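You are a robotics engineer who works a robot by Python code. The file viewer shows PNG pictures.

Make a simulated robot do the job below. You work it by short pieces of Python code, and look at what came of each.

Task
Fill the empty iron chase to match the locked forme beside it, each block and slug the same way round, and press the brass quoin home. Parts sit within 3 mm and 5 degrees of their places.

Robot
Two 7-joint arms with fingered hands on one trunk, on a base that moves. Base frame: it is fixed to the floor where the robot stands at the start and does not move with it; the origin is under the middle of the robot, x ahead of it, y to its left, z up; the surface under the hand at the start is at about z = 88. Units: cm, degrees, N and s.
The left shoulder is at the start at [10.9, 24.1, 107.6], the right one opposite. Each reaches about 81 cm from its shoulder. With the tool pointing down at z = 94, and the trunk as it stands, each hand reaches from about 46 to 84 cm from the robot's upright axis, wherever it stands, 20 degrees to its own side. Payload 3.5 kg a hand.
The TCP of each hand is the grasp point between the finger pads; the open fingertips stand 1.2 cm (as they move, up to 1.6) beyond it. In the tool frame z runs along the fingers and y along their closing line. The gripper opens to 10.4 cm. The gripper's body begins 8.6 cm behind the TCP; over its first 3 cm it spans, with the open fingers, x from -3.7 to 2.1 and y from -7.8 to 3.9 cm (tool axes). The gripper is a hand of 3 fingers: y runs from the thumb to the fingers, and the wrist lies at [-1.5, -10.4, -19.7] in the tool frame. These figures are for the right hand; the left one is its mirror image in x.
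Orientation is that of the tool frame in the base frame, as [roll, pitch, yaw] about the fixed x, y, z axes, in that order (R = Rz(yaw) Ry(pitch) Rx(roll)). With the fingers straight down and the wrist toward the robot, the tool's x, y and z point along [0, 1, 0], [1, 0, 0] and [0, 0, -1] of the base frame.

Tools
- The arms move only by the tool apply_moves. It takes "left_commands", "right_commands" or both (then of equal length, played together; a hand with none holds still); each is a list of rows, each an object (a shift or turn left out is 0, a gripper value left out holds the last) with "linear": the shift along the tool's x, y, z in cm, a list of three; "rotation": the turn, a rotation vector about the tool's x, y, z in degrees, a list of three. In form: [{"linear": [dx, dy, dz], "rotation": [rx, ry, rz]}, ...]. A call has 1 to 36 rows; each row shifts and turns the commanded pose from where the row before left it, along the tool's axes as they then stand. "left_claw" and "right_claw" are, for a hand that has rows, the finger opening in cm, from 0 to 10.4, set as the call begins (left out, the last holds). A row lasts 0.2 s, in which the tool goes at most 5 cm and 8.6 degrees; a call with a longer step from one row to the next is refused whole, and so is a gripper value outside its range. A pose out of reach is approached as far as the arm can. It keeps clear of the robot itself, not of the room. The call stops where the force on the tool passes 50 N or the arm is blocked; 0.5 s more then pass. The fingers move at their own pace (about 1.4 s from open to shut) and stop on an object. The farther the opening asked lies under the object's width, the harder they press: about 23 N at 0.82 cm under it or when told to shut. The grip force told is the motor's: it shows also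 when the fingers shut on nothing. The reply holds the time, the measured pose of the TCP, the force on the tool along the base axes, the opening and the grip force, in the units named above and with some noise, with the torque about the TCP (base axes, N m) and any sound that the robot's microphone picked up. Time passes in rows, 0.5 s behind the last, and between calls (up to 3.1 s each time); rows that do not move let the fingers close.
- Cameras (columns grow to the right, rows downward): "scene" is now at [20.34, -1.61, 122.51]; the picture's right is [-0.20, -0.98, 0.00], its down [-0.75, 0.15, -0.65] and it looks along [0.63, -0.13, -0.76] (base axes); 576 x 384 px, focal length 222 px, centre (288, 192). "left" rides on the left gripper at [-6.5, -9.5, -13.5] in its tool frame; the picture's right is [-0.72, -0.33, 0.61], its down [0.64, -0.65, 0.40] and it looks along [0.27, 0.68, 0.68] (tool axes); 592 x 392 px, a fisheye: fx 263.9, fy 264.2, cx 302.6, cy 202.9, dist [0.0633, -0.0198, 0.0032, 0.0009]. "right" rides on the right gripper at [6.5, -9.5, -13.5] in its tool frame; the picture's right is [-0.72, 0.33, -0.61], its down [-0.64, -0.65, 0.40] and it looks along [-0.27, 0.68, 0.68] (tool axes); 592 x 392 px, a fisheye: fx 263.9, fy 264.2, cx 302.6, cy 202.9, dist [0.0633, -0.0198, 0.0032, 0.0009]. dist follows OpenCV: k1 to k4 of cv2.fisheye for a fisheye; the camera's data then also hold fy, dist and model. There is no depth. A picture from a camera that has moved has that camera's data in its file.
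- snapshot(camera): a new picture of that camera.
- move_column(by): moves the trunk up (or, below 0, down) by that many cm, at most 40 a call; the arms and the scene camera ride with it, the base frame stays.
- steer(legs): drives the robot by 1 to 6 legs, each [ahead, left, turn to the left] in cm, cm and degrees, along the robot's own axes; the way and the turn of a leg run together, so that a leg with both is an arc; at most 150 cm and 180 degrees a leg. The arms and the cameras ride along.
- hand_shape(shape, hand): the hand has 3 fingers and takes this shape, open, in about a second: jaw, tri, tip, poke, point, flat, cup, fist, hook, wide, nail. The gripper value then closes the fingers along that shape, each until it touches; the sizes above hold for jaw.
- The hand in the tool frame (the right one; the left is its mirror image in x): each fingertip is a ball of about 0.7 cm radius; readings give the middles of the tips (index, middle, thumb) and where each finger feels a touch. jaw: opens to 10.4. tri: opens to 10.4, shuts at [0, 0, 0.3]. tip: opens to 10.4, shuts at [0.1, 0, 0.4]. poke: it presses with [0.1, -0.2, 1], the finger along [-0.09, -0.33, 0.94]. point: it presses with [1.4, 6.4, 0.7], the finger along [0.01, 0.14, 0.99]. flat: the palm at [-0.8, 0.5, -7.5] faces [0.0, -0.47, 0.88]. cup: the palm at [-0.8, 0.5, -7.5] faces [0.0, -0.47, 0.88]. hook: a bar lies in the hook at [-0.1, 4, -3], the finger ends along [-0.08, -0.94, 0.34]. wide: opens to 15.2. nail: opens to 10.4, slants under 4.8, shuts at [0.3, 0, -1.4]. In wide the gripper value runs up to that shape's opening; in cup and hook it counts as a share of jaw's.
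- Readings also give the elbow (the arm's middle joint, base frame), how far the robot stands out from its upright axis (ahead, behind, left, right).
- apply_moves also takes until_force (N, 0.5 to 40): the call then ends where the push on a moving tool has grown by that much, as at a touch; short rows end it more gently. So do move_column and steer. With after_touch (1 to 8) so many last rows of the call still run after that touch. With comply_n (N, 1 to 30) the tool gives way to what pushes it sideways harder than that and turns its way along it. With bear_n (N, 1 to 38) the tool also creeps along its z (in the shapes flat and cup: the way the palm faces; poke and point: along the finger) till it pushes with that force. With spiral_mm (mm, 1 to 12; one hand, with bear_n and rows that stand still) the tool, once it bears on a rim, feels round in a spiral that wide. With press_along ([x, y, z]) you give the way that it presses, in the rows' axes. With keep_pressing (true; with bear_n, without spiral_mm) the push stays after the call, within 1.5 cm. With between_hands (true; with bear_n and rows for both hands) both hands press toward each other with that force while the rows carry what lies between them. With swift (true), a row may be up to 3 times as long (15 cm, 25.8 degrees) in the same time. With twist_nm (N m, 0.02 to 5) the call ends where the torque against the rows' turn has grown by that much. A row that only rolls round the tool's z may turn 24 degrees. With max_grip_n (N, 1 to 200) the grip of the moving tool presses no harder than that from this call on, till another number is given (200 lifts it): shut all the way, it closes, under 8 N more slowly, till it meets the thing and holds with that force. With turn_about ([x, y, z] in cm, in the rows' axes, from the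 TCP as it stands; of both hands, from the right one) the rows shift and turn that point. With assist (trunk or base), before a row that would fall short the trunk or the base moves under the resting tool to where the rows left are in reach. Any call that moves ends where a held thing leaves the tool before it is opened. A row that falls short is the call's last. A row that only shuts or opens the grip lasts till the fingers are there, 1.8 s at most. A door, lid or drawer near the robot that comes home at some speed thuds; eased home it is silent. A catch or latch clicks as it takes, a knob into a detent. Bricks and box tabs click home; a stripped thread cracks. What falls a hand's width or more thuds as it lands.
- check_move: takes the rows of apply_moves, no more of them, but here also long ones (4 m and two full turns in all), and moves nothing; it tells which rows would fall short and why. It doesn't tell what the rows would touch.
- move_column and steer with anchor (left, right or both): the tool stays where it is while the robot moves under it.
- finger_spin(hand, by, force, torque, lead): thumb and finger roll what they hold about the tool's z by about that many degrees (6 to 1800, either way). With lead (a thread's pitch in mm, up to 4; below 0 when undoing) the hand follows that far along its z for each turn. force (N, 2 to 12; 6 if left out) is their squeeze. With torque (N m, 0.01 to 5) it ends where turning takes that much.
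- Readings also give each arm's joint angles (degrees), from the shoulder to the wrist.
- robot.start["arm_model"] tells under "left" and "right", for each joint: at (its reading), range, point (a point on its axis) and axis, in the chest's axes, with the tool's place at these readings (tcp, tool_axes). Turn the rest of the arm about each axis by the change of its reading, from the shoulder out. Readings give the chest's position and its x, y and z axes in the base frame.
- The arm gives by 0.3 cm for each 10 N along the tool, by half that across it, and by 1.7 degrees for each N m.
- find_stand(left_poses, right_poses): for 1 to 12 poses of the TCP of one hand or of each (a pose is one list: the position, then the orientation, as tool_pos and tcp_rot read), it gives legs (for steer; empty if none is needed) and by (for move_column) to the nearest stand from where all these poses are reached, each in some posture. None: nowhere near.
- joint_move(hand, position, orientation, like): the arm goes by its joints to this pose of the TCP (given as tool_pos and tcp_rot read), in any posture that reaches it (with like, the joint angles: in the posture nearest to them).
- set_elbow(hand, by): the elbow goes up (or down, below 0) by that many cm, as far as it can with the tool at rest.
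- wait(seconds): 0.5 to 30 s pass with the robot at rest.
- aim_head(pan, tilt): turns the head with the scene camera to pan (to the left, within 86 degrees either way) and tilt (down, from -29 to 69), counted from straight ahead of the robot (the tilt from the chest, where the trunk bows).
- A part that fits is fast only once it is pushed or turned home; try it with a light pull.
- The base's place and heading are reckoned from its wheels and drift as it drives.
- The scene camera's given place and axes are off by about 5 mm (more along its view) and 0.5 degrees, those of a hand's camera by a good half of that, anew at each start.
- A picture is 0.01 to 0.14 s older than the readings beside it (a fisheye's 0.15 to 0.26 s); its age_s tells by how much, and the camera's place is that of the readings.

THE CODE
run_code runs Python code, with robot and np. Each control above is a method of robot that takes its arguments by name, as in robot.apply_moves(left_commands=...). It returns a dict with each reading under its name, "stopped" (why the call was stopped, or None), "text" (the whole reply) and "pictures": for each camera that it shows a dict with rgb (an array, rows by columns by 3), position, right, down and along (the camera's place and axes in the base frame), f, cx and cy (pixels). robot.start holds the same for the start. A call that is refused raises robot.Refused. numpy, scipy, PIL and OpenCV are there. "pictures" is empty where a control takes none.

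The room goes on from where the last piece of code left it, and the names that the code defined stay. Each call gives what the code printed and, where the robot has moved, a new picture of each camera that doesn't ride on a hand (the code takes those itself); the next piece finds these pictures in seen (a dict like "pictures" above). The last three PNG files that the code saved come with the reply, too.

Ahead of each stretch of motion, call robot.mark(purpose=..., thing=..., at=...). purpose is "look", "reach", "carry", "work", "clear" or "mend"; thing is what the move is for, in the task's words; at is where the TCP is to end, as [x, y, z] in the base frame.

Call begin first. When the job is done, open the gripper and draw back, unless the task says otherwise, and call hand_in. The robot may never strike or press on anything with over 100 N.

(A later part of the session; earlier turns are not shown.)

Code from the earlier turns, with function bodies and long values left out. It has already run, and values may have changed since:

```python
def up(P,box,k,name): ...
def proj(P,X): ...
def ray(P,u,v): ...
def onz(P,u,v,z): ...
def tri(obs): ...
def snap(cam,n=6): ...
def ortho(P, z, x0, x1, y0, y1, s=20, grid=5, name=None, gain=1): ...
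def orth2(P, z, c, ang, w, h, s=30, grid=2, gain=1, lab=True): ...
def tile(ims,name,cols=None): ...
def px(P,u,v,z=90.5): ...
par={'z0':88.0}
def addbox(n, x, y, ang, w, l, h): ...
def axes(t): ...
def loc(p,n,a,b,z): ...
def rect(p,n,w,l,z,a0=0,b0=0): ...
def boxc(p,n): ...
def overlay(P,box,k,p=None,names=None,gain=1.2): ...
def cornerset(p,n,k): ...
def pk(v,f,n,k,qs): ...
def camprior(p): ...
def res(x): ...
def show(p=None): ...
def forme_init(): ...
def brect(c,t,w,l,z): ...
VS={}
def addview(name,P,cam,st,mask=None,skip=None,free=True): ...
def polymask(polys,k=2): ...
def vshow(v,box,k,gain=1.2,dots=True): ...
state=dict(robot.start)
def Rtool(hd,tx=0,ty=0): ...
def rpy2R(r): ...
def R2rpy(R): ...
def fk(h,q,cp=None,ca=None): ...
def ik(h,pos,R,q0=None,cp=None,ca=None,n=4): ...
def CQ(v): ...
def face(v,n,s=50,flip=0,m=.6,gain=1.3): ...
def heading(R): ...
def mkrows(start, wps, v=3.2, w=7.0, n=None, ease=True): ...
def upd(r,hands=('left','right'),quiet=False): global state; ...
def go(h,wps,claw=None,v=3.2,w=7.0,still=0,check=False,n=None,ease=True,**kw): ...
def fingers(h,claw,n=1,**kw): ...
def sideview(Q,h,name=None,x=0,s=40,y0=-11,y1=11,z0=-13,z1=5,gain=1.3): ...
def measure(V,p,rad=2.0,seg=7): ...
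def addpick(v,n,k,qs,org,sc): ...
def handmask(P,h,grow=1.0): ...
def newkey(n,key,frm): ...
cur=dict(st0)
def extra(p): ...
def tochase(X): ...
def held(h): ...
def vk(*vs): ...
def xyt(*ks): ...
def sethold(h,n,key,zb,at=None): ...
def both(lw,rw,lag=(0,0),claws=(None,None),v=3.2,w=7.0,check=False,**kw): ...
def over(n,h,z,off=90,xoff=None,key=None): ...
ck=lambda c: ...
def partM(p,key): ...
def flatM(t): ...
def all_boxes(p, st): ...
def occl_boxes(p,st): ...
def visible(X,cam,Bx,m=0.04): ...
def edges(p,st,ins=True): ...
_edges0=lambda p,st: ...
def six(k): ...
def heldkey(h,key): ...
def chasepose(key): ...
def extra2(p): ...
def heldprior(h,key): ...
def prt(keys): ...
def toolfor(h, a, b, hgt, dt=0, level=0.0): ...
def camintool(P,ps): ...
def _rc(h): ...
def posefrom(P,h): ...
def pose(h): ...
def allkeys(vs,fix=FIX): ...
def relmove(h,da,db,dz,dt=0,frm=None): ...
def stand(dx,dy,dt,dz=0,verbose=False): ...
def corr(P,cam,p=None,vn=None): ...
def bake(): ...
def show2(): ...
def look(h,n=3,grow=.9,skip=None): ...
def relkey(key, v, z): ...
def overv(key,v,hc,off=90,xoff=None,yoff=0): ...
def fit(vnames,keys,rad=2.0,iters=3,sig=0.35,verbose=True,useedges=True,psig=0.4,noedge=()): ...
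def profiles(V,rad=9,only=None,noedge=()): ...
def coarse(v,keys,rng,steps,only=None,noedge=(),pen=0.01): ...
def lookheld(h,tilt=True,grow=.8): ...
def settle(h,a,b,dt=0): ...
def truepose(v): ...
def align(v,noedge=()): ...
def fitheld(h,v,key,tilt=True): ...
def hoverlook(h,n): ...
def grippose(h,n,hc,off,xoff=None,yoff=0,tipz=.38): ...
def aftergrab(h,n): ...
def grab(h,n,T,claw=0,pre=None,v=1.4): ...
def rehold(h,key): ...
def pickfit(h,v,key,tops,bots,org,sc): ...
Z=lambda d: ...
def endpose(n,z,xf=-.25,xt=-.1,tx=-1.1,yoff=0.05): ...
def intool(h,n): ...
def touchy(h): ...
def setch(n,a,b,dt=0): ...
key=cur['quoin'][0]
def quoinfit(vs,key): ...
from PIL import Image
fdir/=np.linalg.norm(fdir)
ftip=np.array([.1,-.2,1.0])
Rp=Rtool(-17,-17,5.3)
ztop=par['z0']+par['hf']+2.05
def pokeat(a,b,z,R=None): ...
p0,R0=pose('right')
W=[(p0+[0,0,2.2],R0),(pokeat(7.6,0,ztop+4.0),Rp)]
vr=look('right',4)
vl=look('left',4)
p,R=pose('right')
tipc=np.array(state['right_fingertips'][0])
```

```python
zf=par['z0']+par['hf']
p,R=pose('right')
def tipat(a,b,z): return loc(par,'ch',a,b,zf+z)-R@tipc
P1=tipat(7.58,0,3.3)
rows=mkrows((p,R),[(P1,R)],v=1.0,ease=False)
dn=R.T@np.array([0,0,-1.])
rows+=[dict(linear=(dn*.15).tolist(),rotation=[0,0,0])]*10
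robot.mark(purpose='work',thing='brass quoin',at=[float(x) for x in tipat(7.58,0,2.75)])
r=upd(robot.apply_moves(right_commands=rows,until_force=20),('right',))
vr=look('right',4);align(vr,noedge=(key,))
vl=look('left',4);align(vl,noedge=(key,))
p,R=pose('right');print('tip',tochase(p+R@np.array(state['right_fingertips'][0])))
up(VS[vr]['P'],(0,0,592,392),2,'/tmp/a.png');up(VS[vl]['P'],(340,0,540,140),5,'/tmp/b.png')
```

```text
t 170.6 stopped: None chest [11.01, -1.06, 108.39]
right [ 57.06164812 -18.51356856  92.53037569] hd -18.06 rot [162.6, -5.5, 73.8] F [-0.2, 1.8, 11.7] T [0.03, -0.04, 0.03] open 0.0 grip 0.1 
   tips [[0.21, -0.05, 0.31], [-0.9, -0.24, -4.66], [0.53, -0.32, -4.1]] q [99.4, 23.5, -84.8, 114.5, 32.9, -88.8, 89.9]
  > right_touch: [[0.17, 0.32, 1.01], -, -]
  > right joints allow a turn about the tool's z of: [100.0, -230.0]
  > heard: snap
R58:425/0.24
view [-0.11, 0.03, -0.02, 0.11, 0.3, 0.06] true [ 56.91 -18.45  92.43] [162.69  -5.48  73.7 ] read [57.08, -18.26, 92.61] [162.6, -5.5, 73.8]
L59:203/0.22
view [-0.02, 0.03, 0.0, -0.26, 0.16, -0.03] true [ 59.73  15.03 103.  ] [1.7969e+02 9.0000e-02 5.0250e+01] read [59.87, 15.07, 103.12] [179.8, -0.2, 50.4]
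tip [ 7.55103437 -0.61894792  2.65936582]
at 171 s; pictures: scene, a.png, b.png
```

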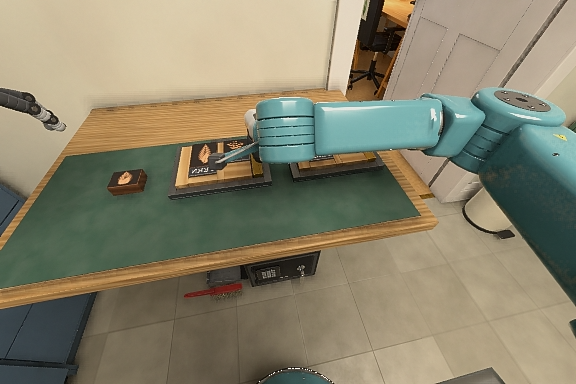

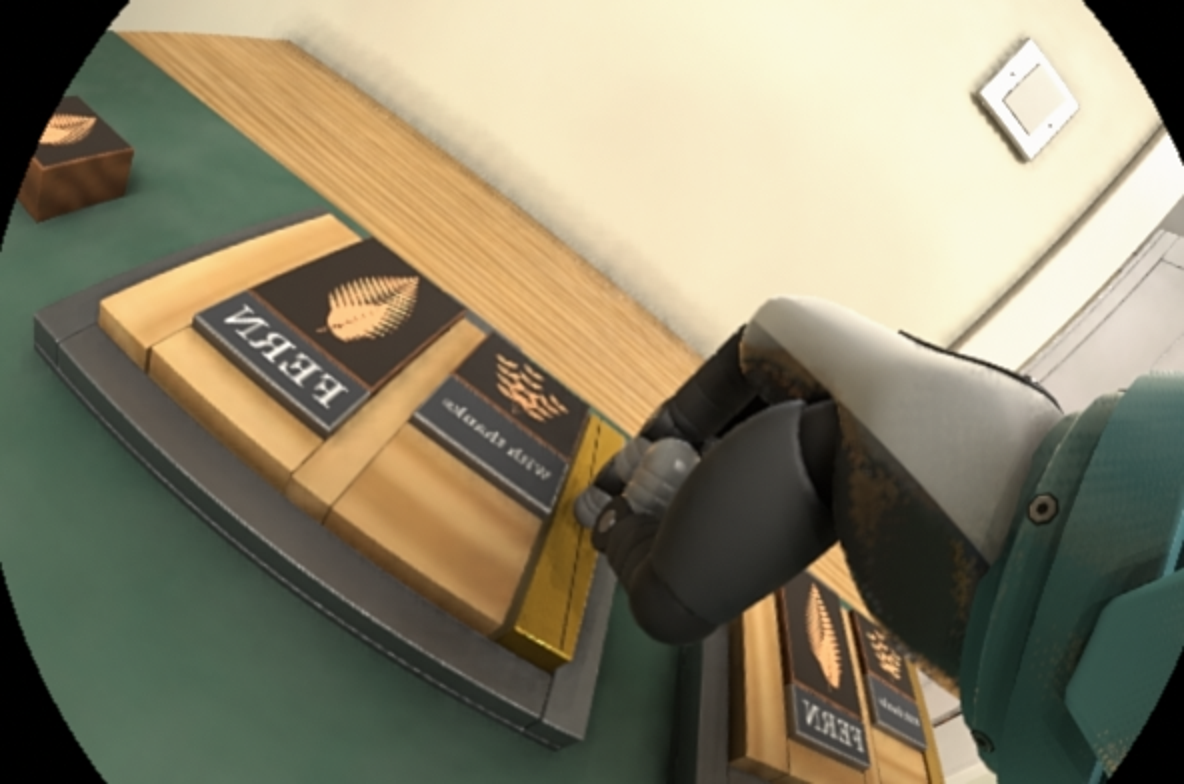

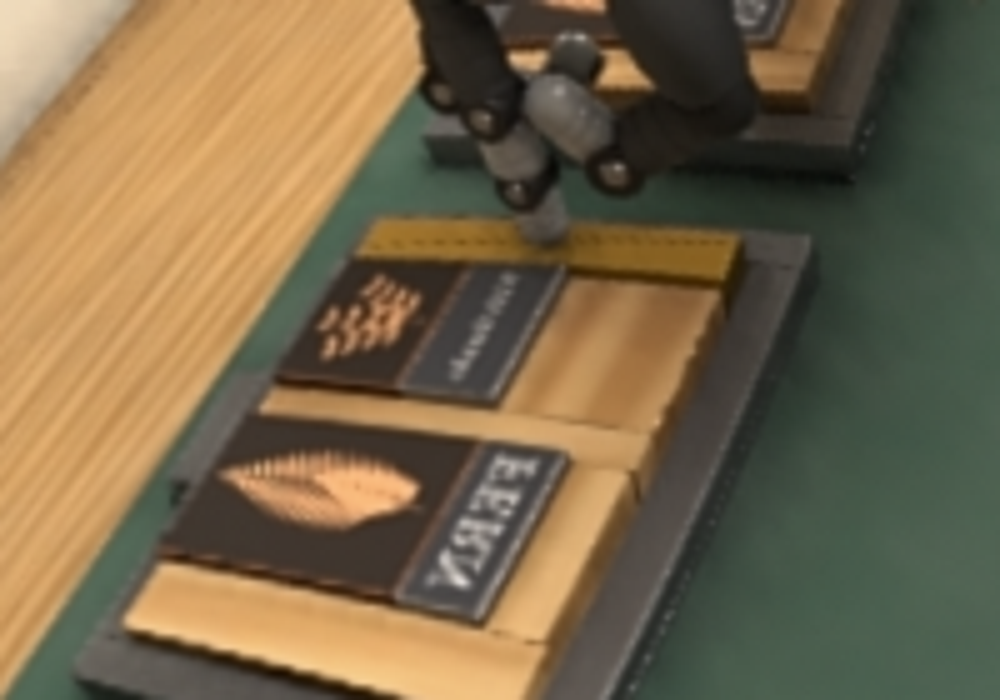

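```python
quoinfit([vr,vl],key)
vshow(vr,(200,180,340,370),5).save('/tmp/a.png')
vshow(vl,(390,20,520,90),9).save('/tmp/b.png')
print({k:round(v,2) for k,v in par.items() if not re.match(r'^[RLS]\d|.*_\d+\.',k)} if 're' in dir() else {k:round(v,2) for k,v in par.items() if '_' not in k and not (k[0] in 'RLS' and k[1].isdigit())})
```

```text
0 (array([ 7.49, -0.1 ]), 'turn 0.09', 'dz 0.13 ra 0.1 rb -1.5') [0.07, 0.06, 0.35, 0.04, 0.66, 1.17]
0.15 (array([ 7.49, -0.09]), 'turn 0.15', 'dz 0.13 ra 0.2 rb -1.3') [0.07, 0.06, 0.35, 0.04, 0.66, 1.17]
0.3 (array([ 7.49, -0.08]), 'turn 0.17', 'dz 0.14 ra 0.3 rb -1.4') [0.07, 0.06, 0.35, 0.04, 0.66, 1.18]
0.45 (array([ 7.48, -0.09]), 'turn 0.16', 'dz 0.14 ra 0.2 rb -1.3') [0.07, 0.06, 0.35, 0.04, 0.67, 1.19]
{'z0': 89.09, 'A.x': 71.04, 'A.y': 9.63, 'A.t': 74.51, 'A.w': 2.34, 'A.l': 11.95, 'A.h': 1.83, 'leaf.x': 63.95, 'leaf.y': 6.98, 'leaf.t': -18.39, 'leaf.w': 5.53, 'leaf.l': 4.43, 'leaf.h': 2.31, 'fern.x': 55.38, 'fern.y': 15.41, 'fern.t': 83.36, 'fern.w': 5.54, 'fern.l': 8.0, 'fern.h': 2.33, 'slugF.x': 70.99, 'slugF.y': -0.98, 'slugF.t': -90.61, 'slugF.w': 5.55, 'slugF.l': 2.36, 'slugF.h': 2.32, 'quoin.x': 46.1, 'quoin.y': -1.89, 'quoin.t': 61.33, 'quoin.w': 1.89, 'quoin.l': 11.94, 'quoin.h': 2.05, 'cone.x': 44.82, 'cone.y': -12.41, 'cone.t': -93.06, 'cone.w': 5.51, 'cone.l': 4.41, 'cone.h': 2.32, 'sw.x': 44.53, 'sw.y': -21.01, 'sw.t': -47.23, 'sw.w': 5.53, 'sw.l': 1.52, 'sw.h': 1.83, 'ww.x': 40.83, 'ww.y': -27.42, 'ww.t': -18.43, 'ww.w': 5.53, 'ww.l': 4.43, 'ww.h': 1.83, 'slugT.x': 37.76, 'slugT.y': -33.62, 'slugT.t': -9.05, 'slugT.w': 5.54, 'slugT.l': 2.95, 'slugT.h': 2.33, 'reg.x': 35.08, 'reg.y': -27.85, 'reg.t': 75.81, 'reg.w': 1.33, 'reg.l': 11.95, 'reg.h': 1.83, 'ch.x': 59.98, 'ch.y': -11.27, 'ch.t': -18.34, 'W': 17.16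, 'H': 12.15, 'rim': 1.44, 'hr': 1.41, 'hf': 0.39, 'fo.x': 52.23, 'fo.y': -34.56, 'fo.t': -18.29, 'scene.0': -0.03, 'scene.1': -0.3, 'scene.2': -0.21, 'scene.3': -0.14, 'scene.4': -0.21, 'scene.5': -0.1, 'left.0': 0.11, 'left.1': 0.07, 'left.2': 0.61, 'left.3': 0.08, 'left.4': -0.18, 'left.5': -0.29, 'right.0': -0.36, 'right.1': -0.11, 'right.2': -0.52, 'right.3': 0.43, 'right.4': -0.26, 'right.5': -0.02, 'fA.a': -7.3, 'fA.b': 0.02, 'fsw.a': -3.43, 'fsw.b': -5.2, 'fslugF.a': -3.46, 'fslugF.b': -3.18, 'ffern.a': -3.45, 'ffern.b': 2.04, 'freg.a': 0.14, 'freg.b': 0.02, 'fww.a': 3.53, 'fww.b': -3.71, 'fslugT.a': 3.54, 'fslugT.b': 0.03, 'fcone.a': 3.54, 'fcone.b': 3.74, 'fquoin.a': 7.52, 'fquoin.b': 0.01, 'fern1.x': 55.4, 'fern1.y': 15.54, 'fern1.t': 83.74, 'fern2.x': 57.18, 'fern2.y': 11.27, 'fern2.t': 61.51, 'fern3.x': 57.16, 'fern3.y': 11.25, 'fern3.t': 61.35, 'fern4.x': 62.28, 'fern4.y': -8.88, 'fern4.t': -18.12, 'fern4.dz': 2.0, 'fern5.x': 62.85, 'fern5.y': -9.14, 'fern5.t': -17.65, 'fern5.dz': 0.0, 'slugF1.x': 71.01, 'slugF1.y': -1.02, 'slugF1.t': -90.55, 'slugF2.x': 70.82, 'slugF2.y': -0.95, 'slugF2.t': -91.35, 'slugF3.x': 71.04, 'slugF3.y': -1.09, 'slugF3.t': -91.37, 'slugF3.dz': 0.69, 'slugF3.ra': -0.96, 'slugF3.rb': 0.61, 'slugF4.x': 57.2, 'slugF4.y': -7.52, 'slugF4.t': -18.2, 'slugF4.dz': 1.3, 'slugF4.ra': -2.23, 'slugF4.rb': -0.25, 'slugF5.x': 57.97, 'slugF5.y': -7.51, 'slugF5.t': -17.82, 'G.x': 0.0, 'G.y': 0.0, 'G.t': 0.0}
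at 171 s; pictures: a.png, b.png
```

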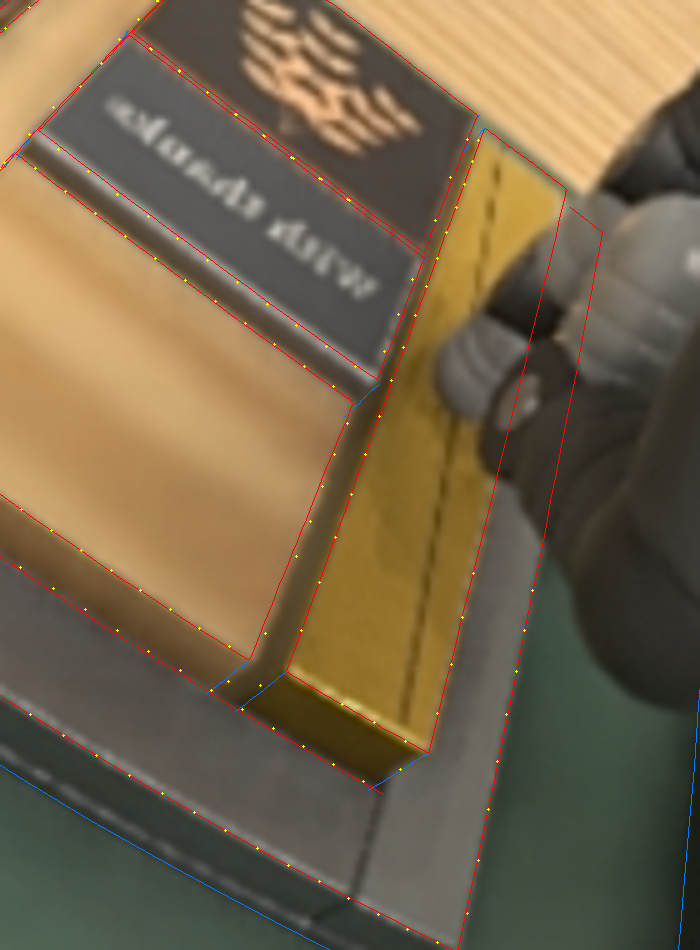

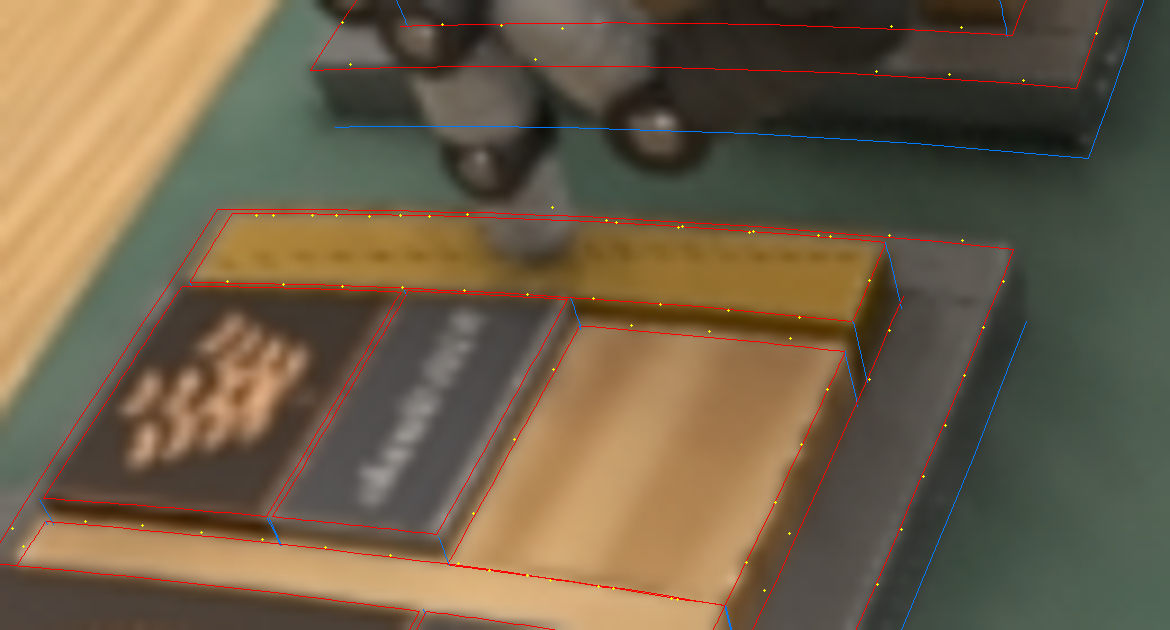

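```python
save=dict(par)
for vs in (['R47','R48'],['R48'],['R47'],['R43','R44','R45','R46','R47','R48'],['R1','R2','R3','R4','R6','R7']):
    for h0 in (2.05,2.2):
        par.update(save);par['quoin.h']=h0
        ks=xyt('quoin')+['quoin.h','quoin.w','quoin.l']
        fit(vs,ks,rad=1.5,iters=2,verbose=False);print(vs,h0,{k:(round(par[k],2),round(float(fit.sd[k]),2)) for k in ks})
par.update(save)
fit(['R48'],xyt('quoin')+['quoin.h'],rad=1.5,iters=2,verbose=False)
vshow('R48',(170,170,370,392),5).save('/tmp/a.png')
par.update(save)
```

```text
['R47', 'R48'] 2.05 {'quoin.x': (46.12, 0.04), 'quoin.y': (-1.89, 0.05), 'quoin.t': (61.4, 0.1), 'quoin.h': (2.04, 0.03), 'quoin.w': (1.94, 0.01), 'quoin.l': (11.96, 0.12)}
['R47', 'R48'] 2.2 {'quoin.x': (46.12, 0.04), 'quoin.y': (-1.89, 0.05), 'quoin.t': (61.41, 0.1), 'quoin.h': (2.04, 0.03), 'quoin.w': (1.94, 0.01), 'quoin.l': (11.96, 0.12)}
['R48'] 2.05 {'quoin.x': (46.12, 0.05), 'quoin.y': (-1.91, 0.07), 'quoin.t': (61.46, 0.14), 'quoin.h': (2.04, 0.04), 'quoin.w': (1.94, 0.02), 'quoin.l': (11.96, 0.16)}
['R48'] 2.2 {'quoin.x': (46.11, 0.05), 'quoin.y': (-1.91, 0.07), 'quoin.t': (61.47, 0.14), 'quoin.h': (2.04, 0.04), 'quoin.w': (1.94, 0.02), 'quoin.l': (11.96, 0.17)}
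['R47'] 2.05 {'quoin.x': (46.13, 0.05), 'quoin.y': (-1.88, 0.07), 'quoin.t': (61.36, 0.15), 'quoin.h': (2.04, 0.04), 'quoin.w': (1.94, 0.02), 'quoin.l': (11.97, 0.17)}
['R47'] 2.2 {'quoin.x': (46.12, 0.05), 'quoin.y': (-1.89, 0.07), 'quoin.t': (61.36, 0.15), 'quoin.h': (2.05, 0.04), 'quoin.w': (1.94, 0.02), 'quoin.l': (11.97, 0.17)}
['R43', 'R44', 'R45', 'R46', 'R47', 'R48'] 2.05 {'quoin.x': (46.15, 0.02), 'quoin.y': (-1.85, 0.02), 'quoin.t': (61.36, 0.08), 'quoin.h': (2.04, 0.02), 'quoin.w': (1.94, 0.01), 'quoin.l': (11.94, 0.05)}
['R43', 'R44', 'R45', 'R46', 'R47', 'R48'] 2.2 {'quoin.x': (46.14, 0.02), 'quoin.y': (-1.85, 0.02), 'quoin.t': (61.36, 0.08), 'quoin.h': (2.04, 0.02), 'quoin.w': (1.94, 0.01), 'quoin.l': (11.93, 0.06)}
['R1', 'R2', 'R3', 'R4', 'R6', 'R7'] 2.05 {'quoin.x': (46.15, 0.01), 'quoin.y': (-1.83, 0.04), 'quoin.t': (61.12, 0.09), 'quoin.h': (2.06, 0.04), 'quoin.w': (1.87, 0.01), 'quoin.l': (11.96, 0.05)}
['R1', 'R2', 'R3', 'R4', 'R6', 'R7'] 2.2 {'quoin.x': (46.15, 0.01), 'quoin.y': (-1.83, 0.04), 'quoin.t': (61.12, 0.09), 'quoin.h': (2.06, 0.04), 'quoin.w': (1.87, 0.01), 'quoin.l': (11.96, 0.05)}
at 171 s; pictures: a.png
```

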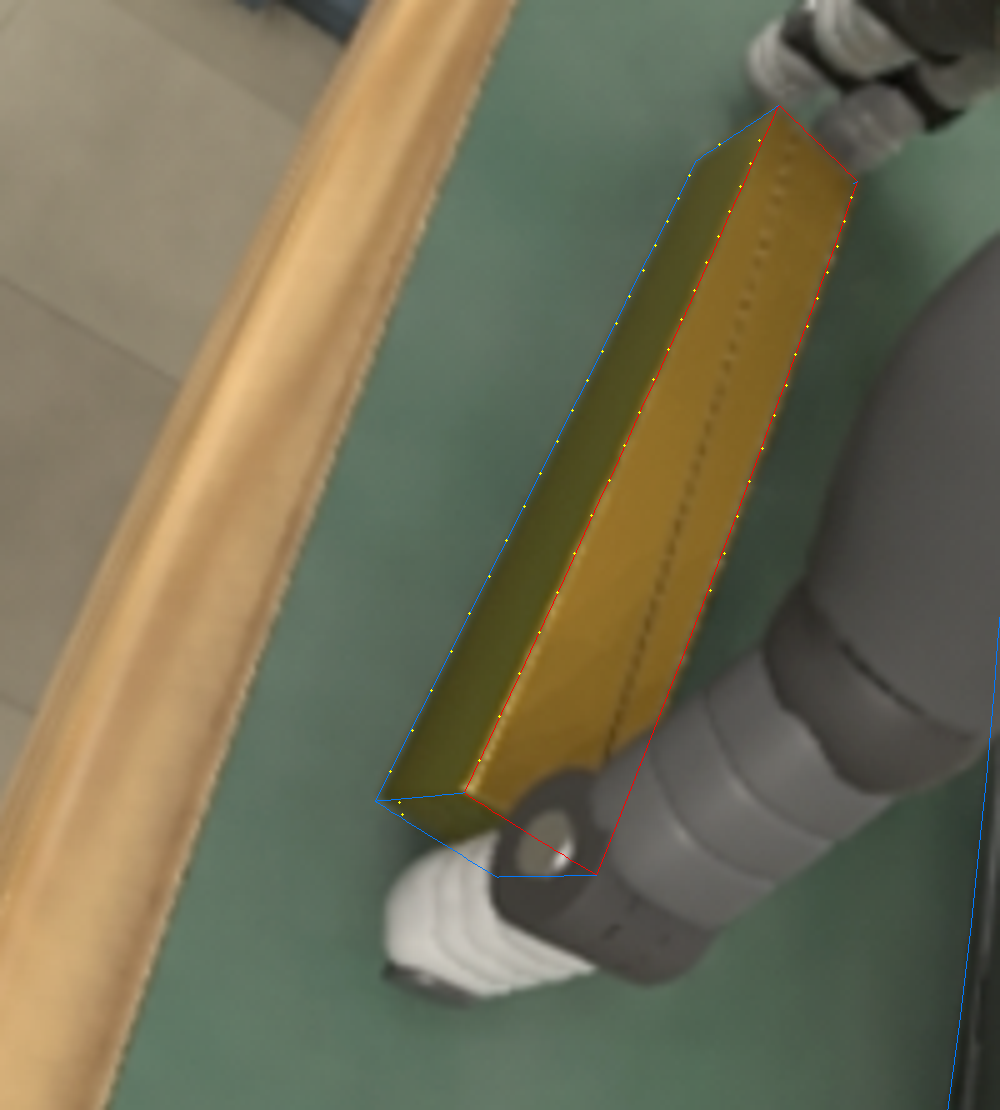

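```python
vmid=(vr,vl)
p,R=pose('right');dn=R.T@np.array([0,0,-1.])
robot.mark(purpose='work',thing='brass quoin',at=[float(x) for x in p-[0,0,.15]])
r=upd(robot.apply_moves(right_commands=[dict(linear=(dn*.12).tolist(),rotation=[0,0,0])]*7,until_force=15),('right',))
vr=look('right',6);align(vr,noedge=(key,))
vl=look('left',6);align(vl,noedge=(key,))
p,R=pose('right');print('tip',tochase(p+R@np.array(state['right_fingertips'][0])))
quoinfit([vr,vl],key)
up(VS[vr]['P'],(0,0,592,392),2,'/tmp/a.png');up(VS[vl]['P'],(340,0,540,140),5,'/tmp/b.png')
```

```text
t 172.5 stopped: None chest [11.1, -0.96, 108.49]
right [ 56.9847598  -18.41631957  92.51461745] hd -18.16 rot [161.6, -5.6, 73.6] F [-2.5, -1.0, 23.0] T [0.0, -0.15, 0.01] open 0.0 grip 0.1 
   tips [[0.21, -0.05, 0.31], [-0.9, -0.24, -4.66], [0.53, -0.32, -4.1]] q [99.0, 23.5, -84.9, 114.8, 31.8, -88.9, 90.3]
  > right_touch: [[0.14, 0.27, 1.0], -, -]
  > right joints allow a turn about the tool's z of: [100.0, -230.0]
R60:432/0.20
view [0.01, -0.07, -0.06, 0.1, 0.26, -0.0] true [ 56.95 -18.47  92.39] [162.    -5.72  73.69] read [57.02, -18.23, 92.46] [161.6, -5.6, 73.6]
L61:200/0.20
view [-0.05, -0.0, -0.08, -0.03, 0.29, 0.12] true [ 59.61  15.02 103.13] [ 1.7983e+02 -5.0000e-02  5.0300e+01] read [59.67, 15.08, 103.24] [179.7, -0.3, 50.4]
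tip [ 7.5521247  -0.56947185  2.6199085 ]
0 (array([ 7.53, -0.06]), 'turn 0.14', 'dz 0.08 ra 0.1 rb -1.9') [0.07, 0.06, 0.35, 0.04, 0.66, 1.2]
0.15 (array([ 7.52, -0.06]), 'turn 0.14', 'dz 0.08 ra 0.1 rb -1.9') [0.07, 0.06, 0.36, 0.04, 0.66, 1.2]
0.3 (array([ 7.52, -0.07]), 'turn 0.12', 'dz 0.08 ra 0.1 rb -1.9') [0.07, 0.06, 0.36, 0.04, 0.66, 1.21]
0.45 (array([7.51, 0.09]), 'turn 0.36', 'dz 0.10 ra 0.5 rb -1.9') [0.05, 0.07, 0.24, 0.04, 0.33, 1.25]
at 172 s; pictures: scene, a.png, b.png
```

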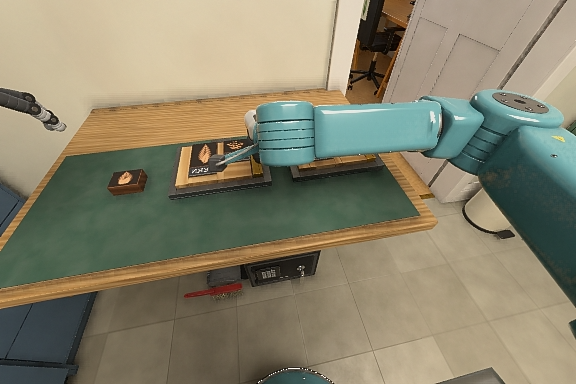

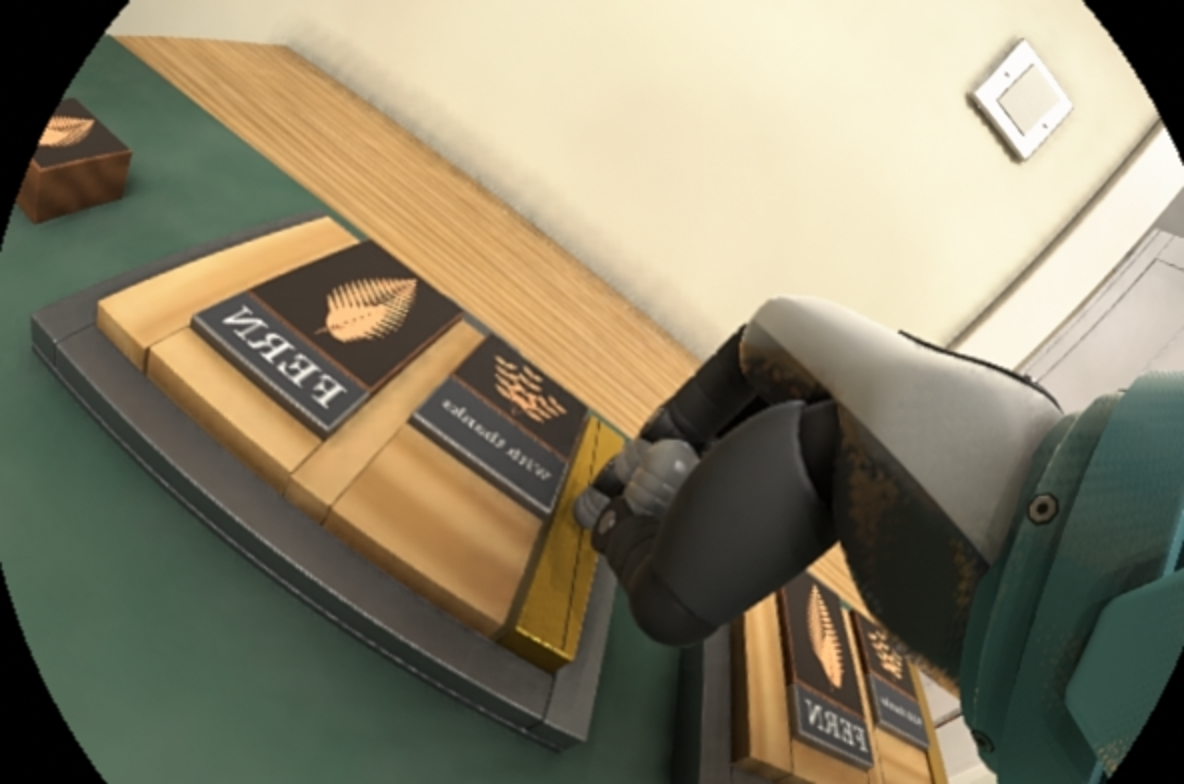

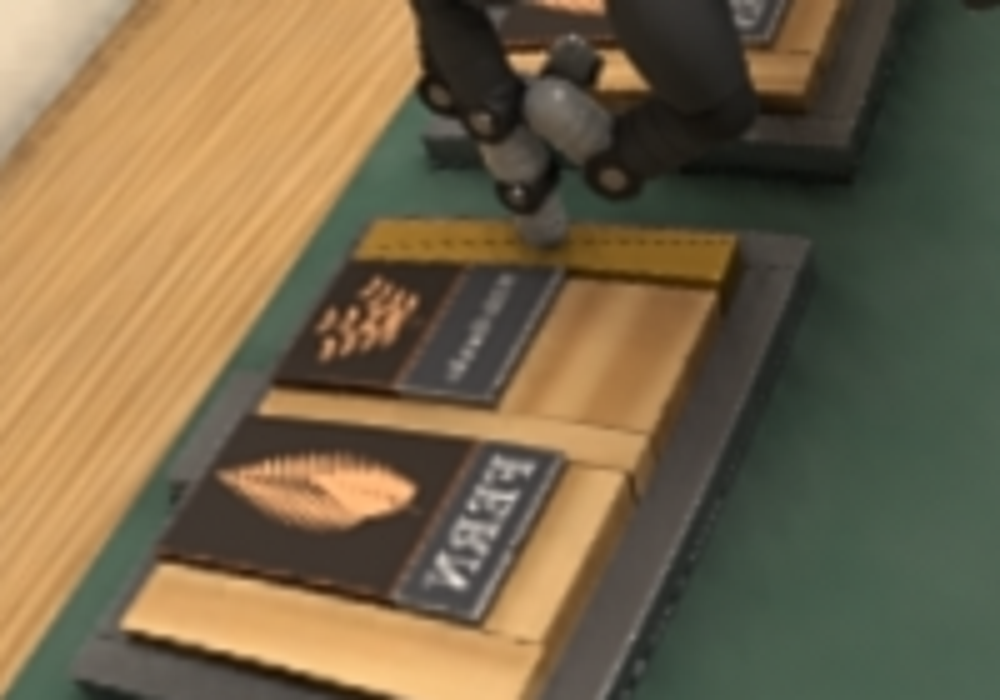

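```python
p,R=pose('right')
Pend=loc(par,'ch',9.5,-4.0,103.0);Rend=Rtool(-17,0,0)
robot.mark(purpose='clear',thing='brass quoin',at=[float(x) for x in Pend])
go('right',[(p+[0,0,3.0],R),(Pend,Rend)],v=2.5,w=6)
r=upd(robot.hand_shape(shape='jaw',hand='right'),('right',))
vr=look('right',8);align(vr,noedge=(key,))
vl=look('left',8);align(vl,noedge=(key,))
quoinfit([vr,vl],key)
up(VS[vr]['P'],(0,0,592,392),2,'/tmp/a.png');up(VS[vl]['P'],(340,0,560,180),5,'/tmp/b.png')
```

```text
t 174.4 stopped: None chest [11.19, -1.17, 108.55]
right [ 53.49880557 -18.83030291 101.83439306] hd -16.77 rot [-179.2, 0.4, 73.3] F [-0.3, -1.0, -0.3] T [0.0, 0.0, -0.02] open 0.0 grip 0.1 
   tips [[0.21, 0.05, 0.27], [-0.9, -0.24, -4.66], [0.53, -0.32, -4.1]] q [111.7, 19.4, -72.9, 102.4, 64.9, -101.3, 75.2]
  > right joints allow a turn about the tool's z of: [100.0, -140.0]
t 175.3 stopped: None chest [11.19, -1.16, 108.55]
right [ 53.42222488 -18.93485975 101.69400804] hd -16.91 rot [-179.2, 0.4, 73.3] F [0.7, -0.3, 0.0] T [-0.01, -0.01, -0.01] open 9.38 grip 0.1 
   tips [[0.5, 5.61, 0.29], [-1.11, 5.23, 0.42], [-0.01, -5.57, 0.3]] q [111.7, 19.4, -72.9, 102.6, 64.8, -101.2, 75.3]
R62:344/0.19
view [0.02, -0.13, -0.02, 0.08, 0.29, 0.1] true [ 53.39 -19.03 101.62] [-178.95    0.25   73.2 ] read [53.41, -18.88, 101.72] [-179.2, 0.4, 73.3]
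L63:215/0.20
view [-0.01, -0.06, -0.03, -0.12, 0.15, 0.04] true [ 59.77  14.98 103.02] [ 1.7982e+02 -5.0000e-02  5.0300e+01] read [59.79, 14.98, 103.12] [179.8, -0.3, 50.4]
0 (array([ 7.46, -0.01]), 'turn 0.12', 'dz -0.00 ra 0.3 rb 1.2') [0.07, 0.08, 0.26, 0.06, 0.55, 2.56]
0.15 (array([ 7.52, -0.02]), 'turn 0.15', 'dz 0.03 ra 0.4 rb -0.6') [0.06, 0.06, 0.26, 0.04, 0.54, 1.77]
0.3 (array([ 7.53, -0.02]), 'turn 0.13', 'dz 0.04 ra 0.3 rb -0.8') [0.05, 0.05, 0.26, 0.03, 0.49, 1.5]
0.45 (array([ 7.49, -0.01]), 'turn 0.19', 'dz 0.01 ra 0.5 rb 0.3') [0.11, 0.08, 0.3, 0.06, 0.74, 2.53]
at 183 s; pictures: scene, a.png, b.png
```

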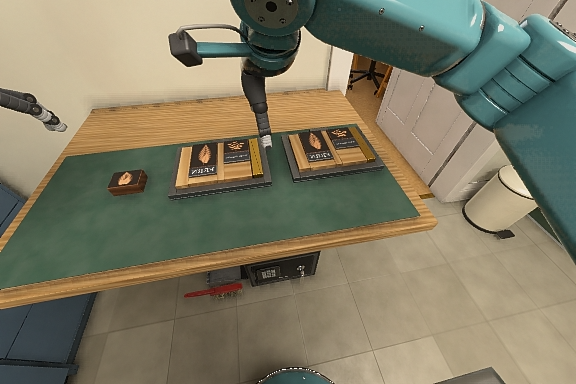

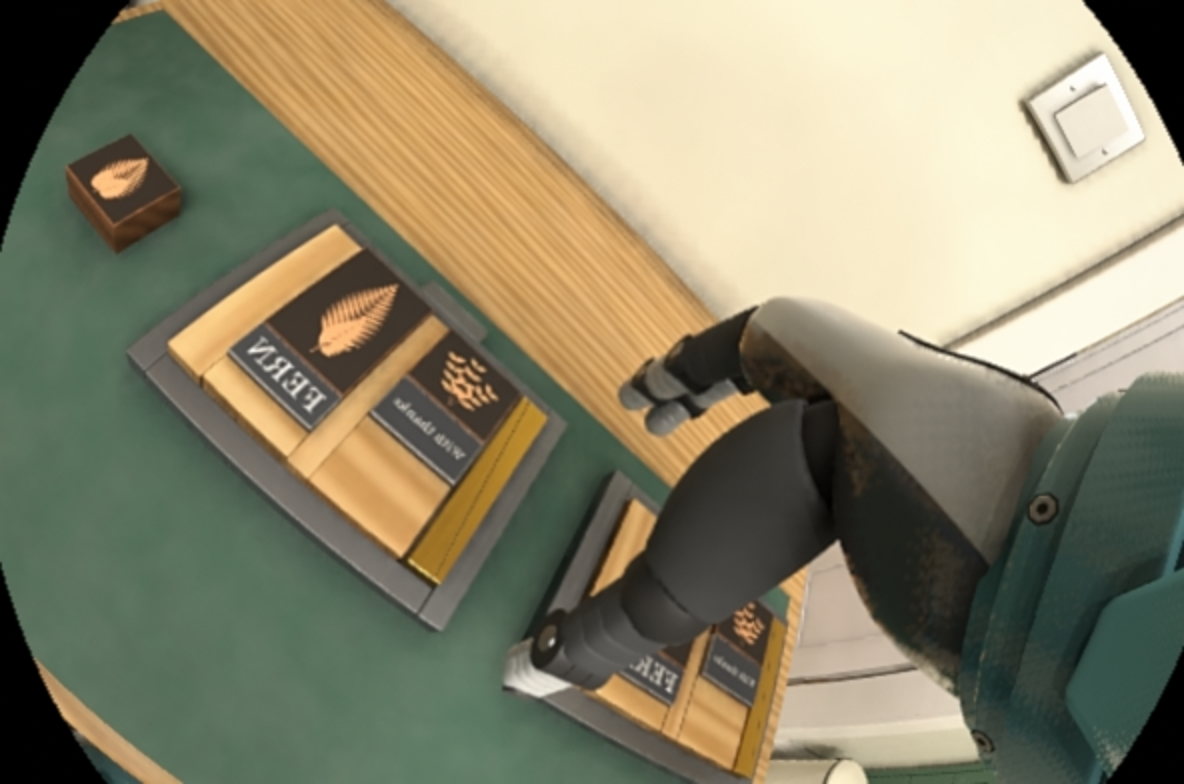

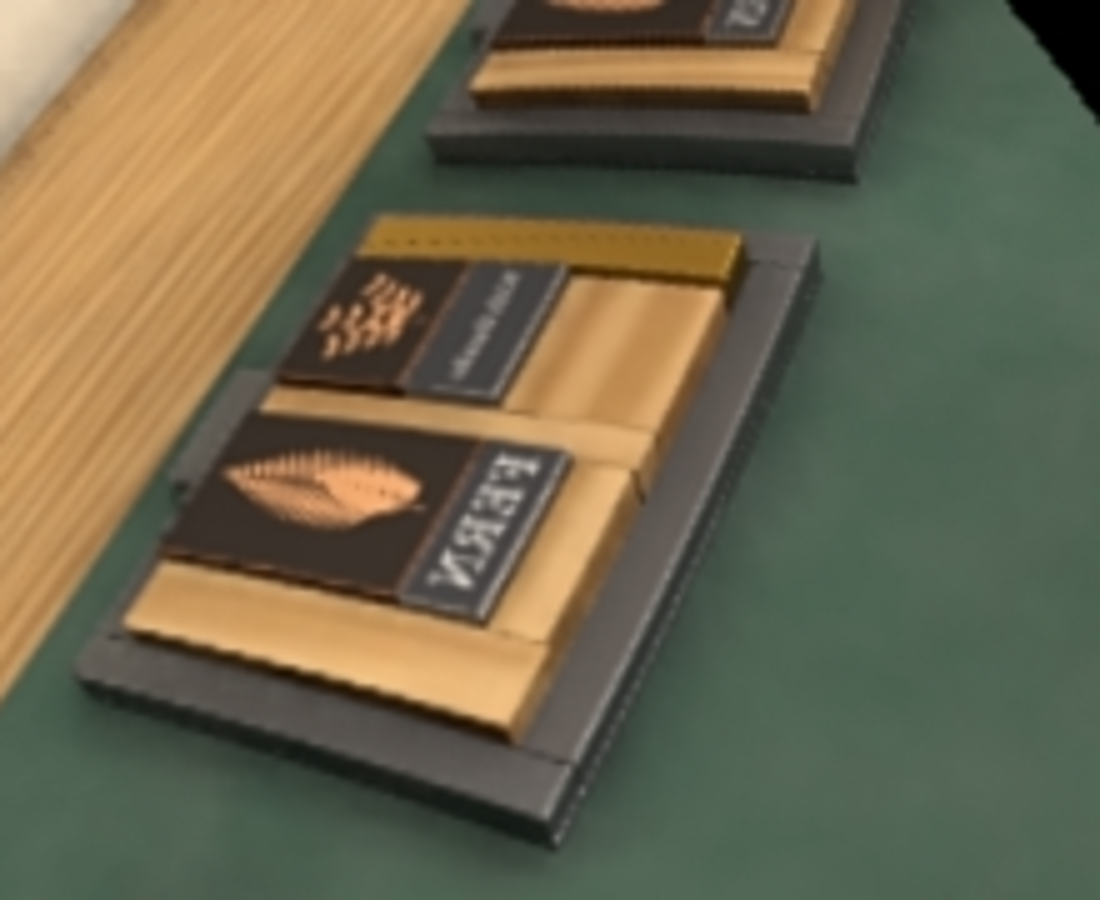

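```python
vs=[vr,vl]
ks=sum([xyt(cur[n][0]) for n in cur if n!='leaf'],[])
fit(vs,ks+vk(vr)+vk(vl),rad=1.3,iters=2)
for n in cur:
    if n=='leaf': continue
    c=chasepose(cur[n][0]);f=np.array([par['f'+n+'.a'],par['f'+n+'.b']]);print(n,c,'forme',f.round(2),'err %.2f'%np.linalg.norm(c[0]-f))
old=[par[k] for k in xyt('leaf')];sv=dict(par);fit(vs,xyt('leaf'),rad=2,iters=2);print('spare',np.round(old,2),[round(par[k],2) for k in xyt('leaf')]);par.update(sv)
import cv2
def rect(v,n,z=2.2,s=30):
    V=VS[v];Q=corr(V['P'],V['cam'],par,v)
    a,b=np.meshgrid(np.arange(-10.5,10.5,1/s),np.arange(8,-8,-1/s));A,B=axes(par[n+'.t'])
    X=np.array([par[n+'.x'],par[n+'.y'],par['z0']+par['hf']+z])+a[...,None]*A+b[...,None]*B
    uv=proj(Q,X.reshape(-1,3)).reshape(a.shape+(2,)).astype(np.float32)
    return cv2.remap(Q['rgb'],uv[...,0],uv[...,1],cv2.INTER_CUBIC)
# stored views in which the forme is largest
sc=[]
for v,V in VS.items():
    Q=corr(V['P'],V['cam'],par,v);C=np.array([loc(par,'fo',a,b,91.6) for a,b in((-8.5,-6),(8.5,-6),(8.5,6),(-8.5,6))]);uv=proj(Q,C)
    if ((C-Q['position'])@Q['along']).min()>0 and (uv>0).all() and (uv[:,0]<590).all() and (uv[:,1]<390).all(): sc.append((round(cv2.contourArea(uv.astype(np.float32))),v))
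sc.sort(reverse=True);print(sc[:10])
ims=[rect(vr,'ch')]+[rect(v,'fo') for _,v in sc[:5]]
Image.fromarray(np.vstack([np.hstack(ims[0:2]),np.hstack(ims[2:4]),np.hstack(ims[4:6])])).save('/tmp/a.png')
S=snap('scene',8);up(S,(155,115,400,210),6,'/tmp/b.png')
```

```text
R62:363/0.10 L63:203/0.18
A (array([-7.37,  0.  ]), 'turn 0.10', 'dz 0.00 ra 0.0 rb 0.0') forme [-7.3   0.02] err 0.07
fern (array([-3.53,  2.11]), 'turn -0.04', 'dz 0.00 ra 0.0 rb 0.0') forme [-3.45  2.04] err 0.11
slugF (array([-3.52, -3.08]), 'turn 0.05', 'dz 0.00 ra 0.0 rb 0.0') forme [-3.46 -3.18] err 0.12
quoin (array([7.51, 0.  ]), 'turn 0.16', 'dz 0.01 ra 0.5 rb 0.3') forme [7.52 0.01] err 0.01
cone (array([3.51, 3.81]), 'turn 0.03', 'dz 0.00 ra 0.0 rb 0.0') forme [3.54 3.74] err 0.07
sw (array([-3.37, -5.06]), 'turn -0.05', 'dz 0.00 ra 0.0 rb 0.0') forme [-3.43 -5.2 ] err 0.15
ww (array([ 3.47, -3.73]), 'turn 0.00', 'dz 0.00 ra 0.0 rb 0.0') forme [ 3.53 -3.71] err 0.06
slugT (array([ 3.47, -0.01]), 'turn 0.00', 'dz 0.00 ra 0.0 rb 0.0') forme [3.54 0.03] err 0.08
reg (array([0.03, 0.04]), 'turn -0.48', 'dz 0.00 ra 0.0 rb 0.0') forme [0.14 0.02] err 0.11
R62:351/0.13 L63:191/0.13
spare [ 63.95   6.98 -18.39] [63.94, 6.96, -18.42]
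[(8798, 'R11'), (8676, 'R62'), (8563, 'R12'), (5049, 'R26'), (4666, 'R0'), (4504, 'R27'), (2860, 'S7'), (2844, 'S0'), (2541, 'S9'), (1320, 'L31')]
at 187 s; pictures: a.png, b.png
```

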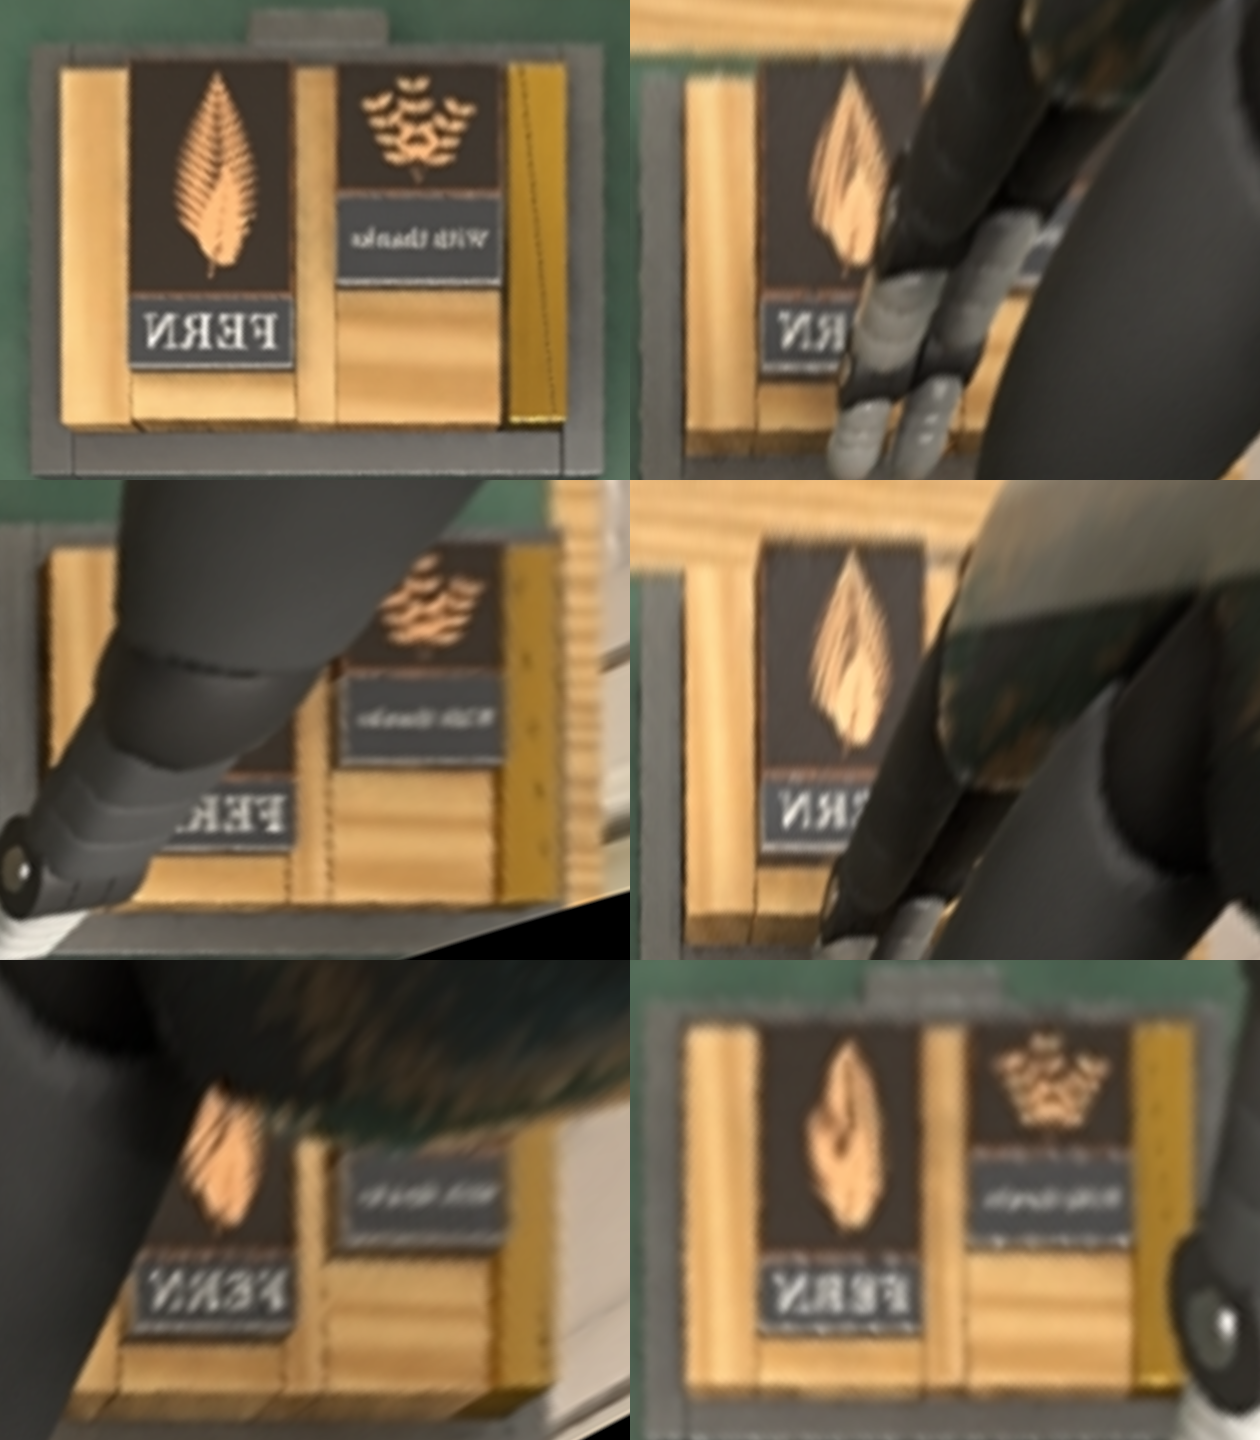

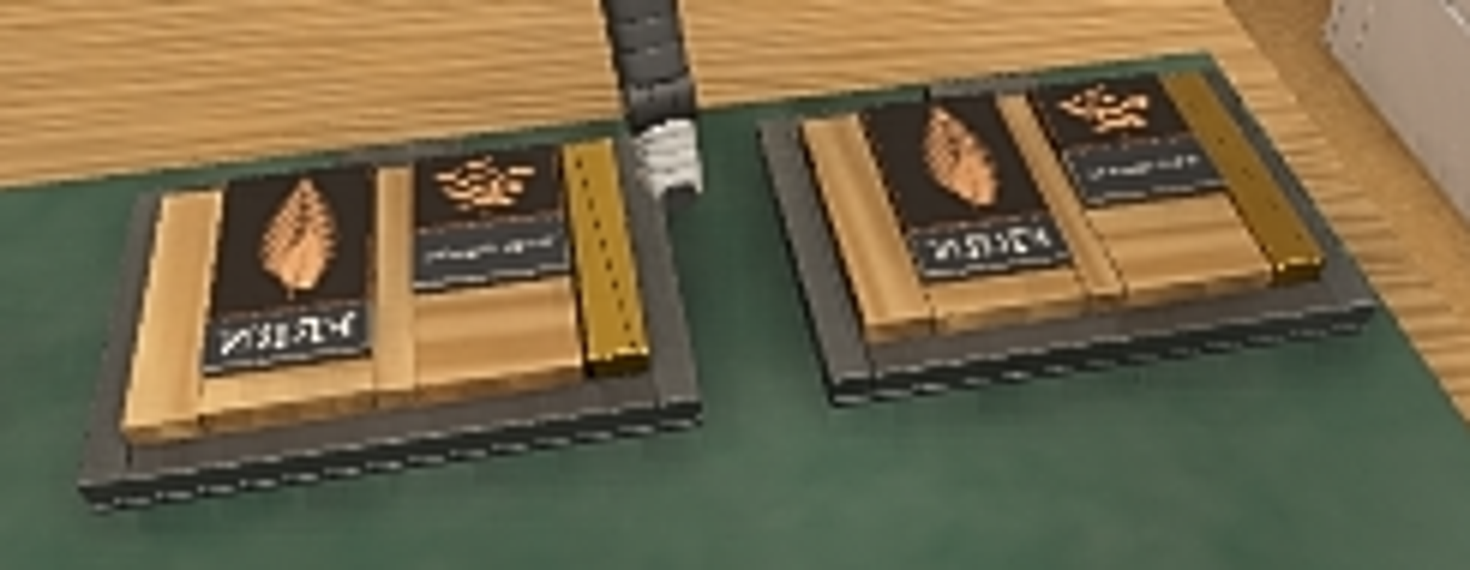

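Request:
hand_in()

```text
Handed in.
```

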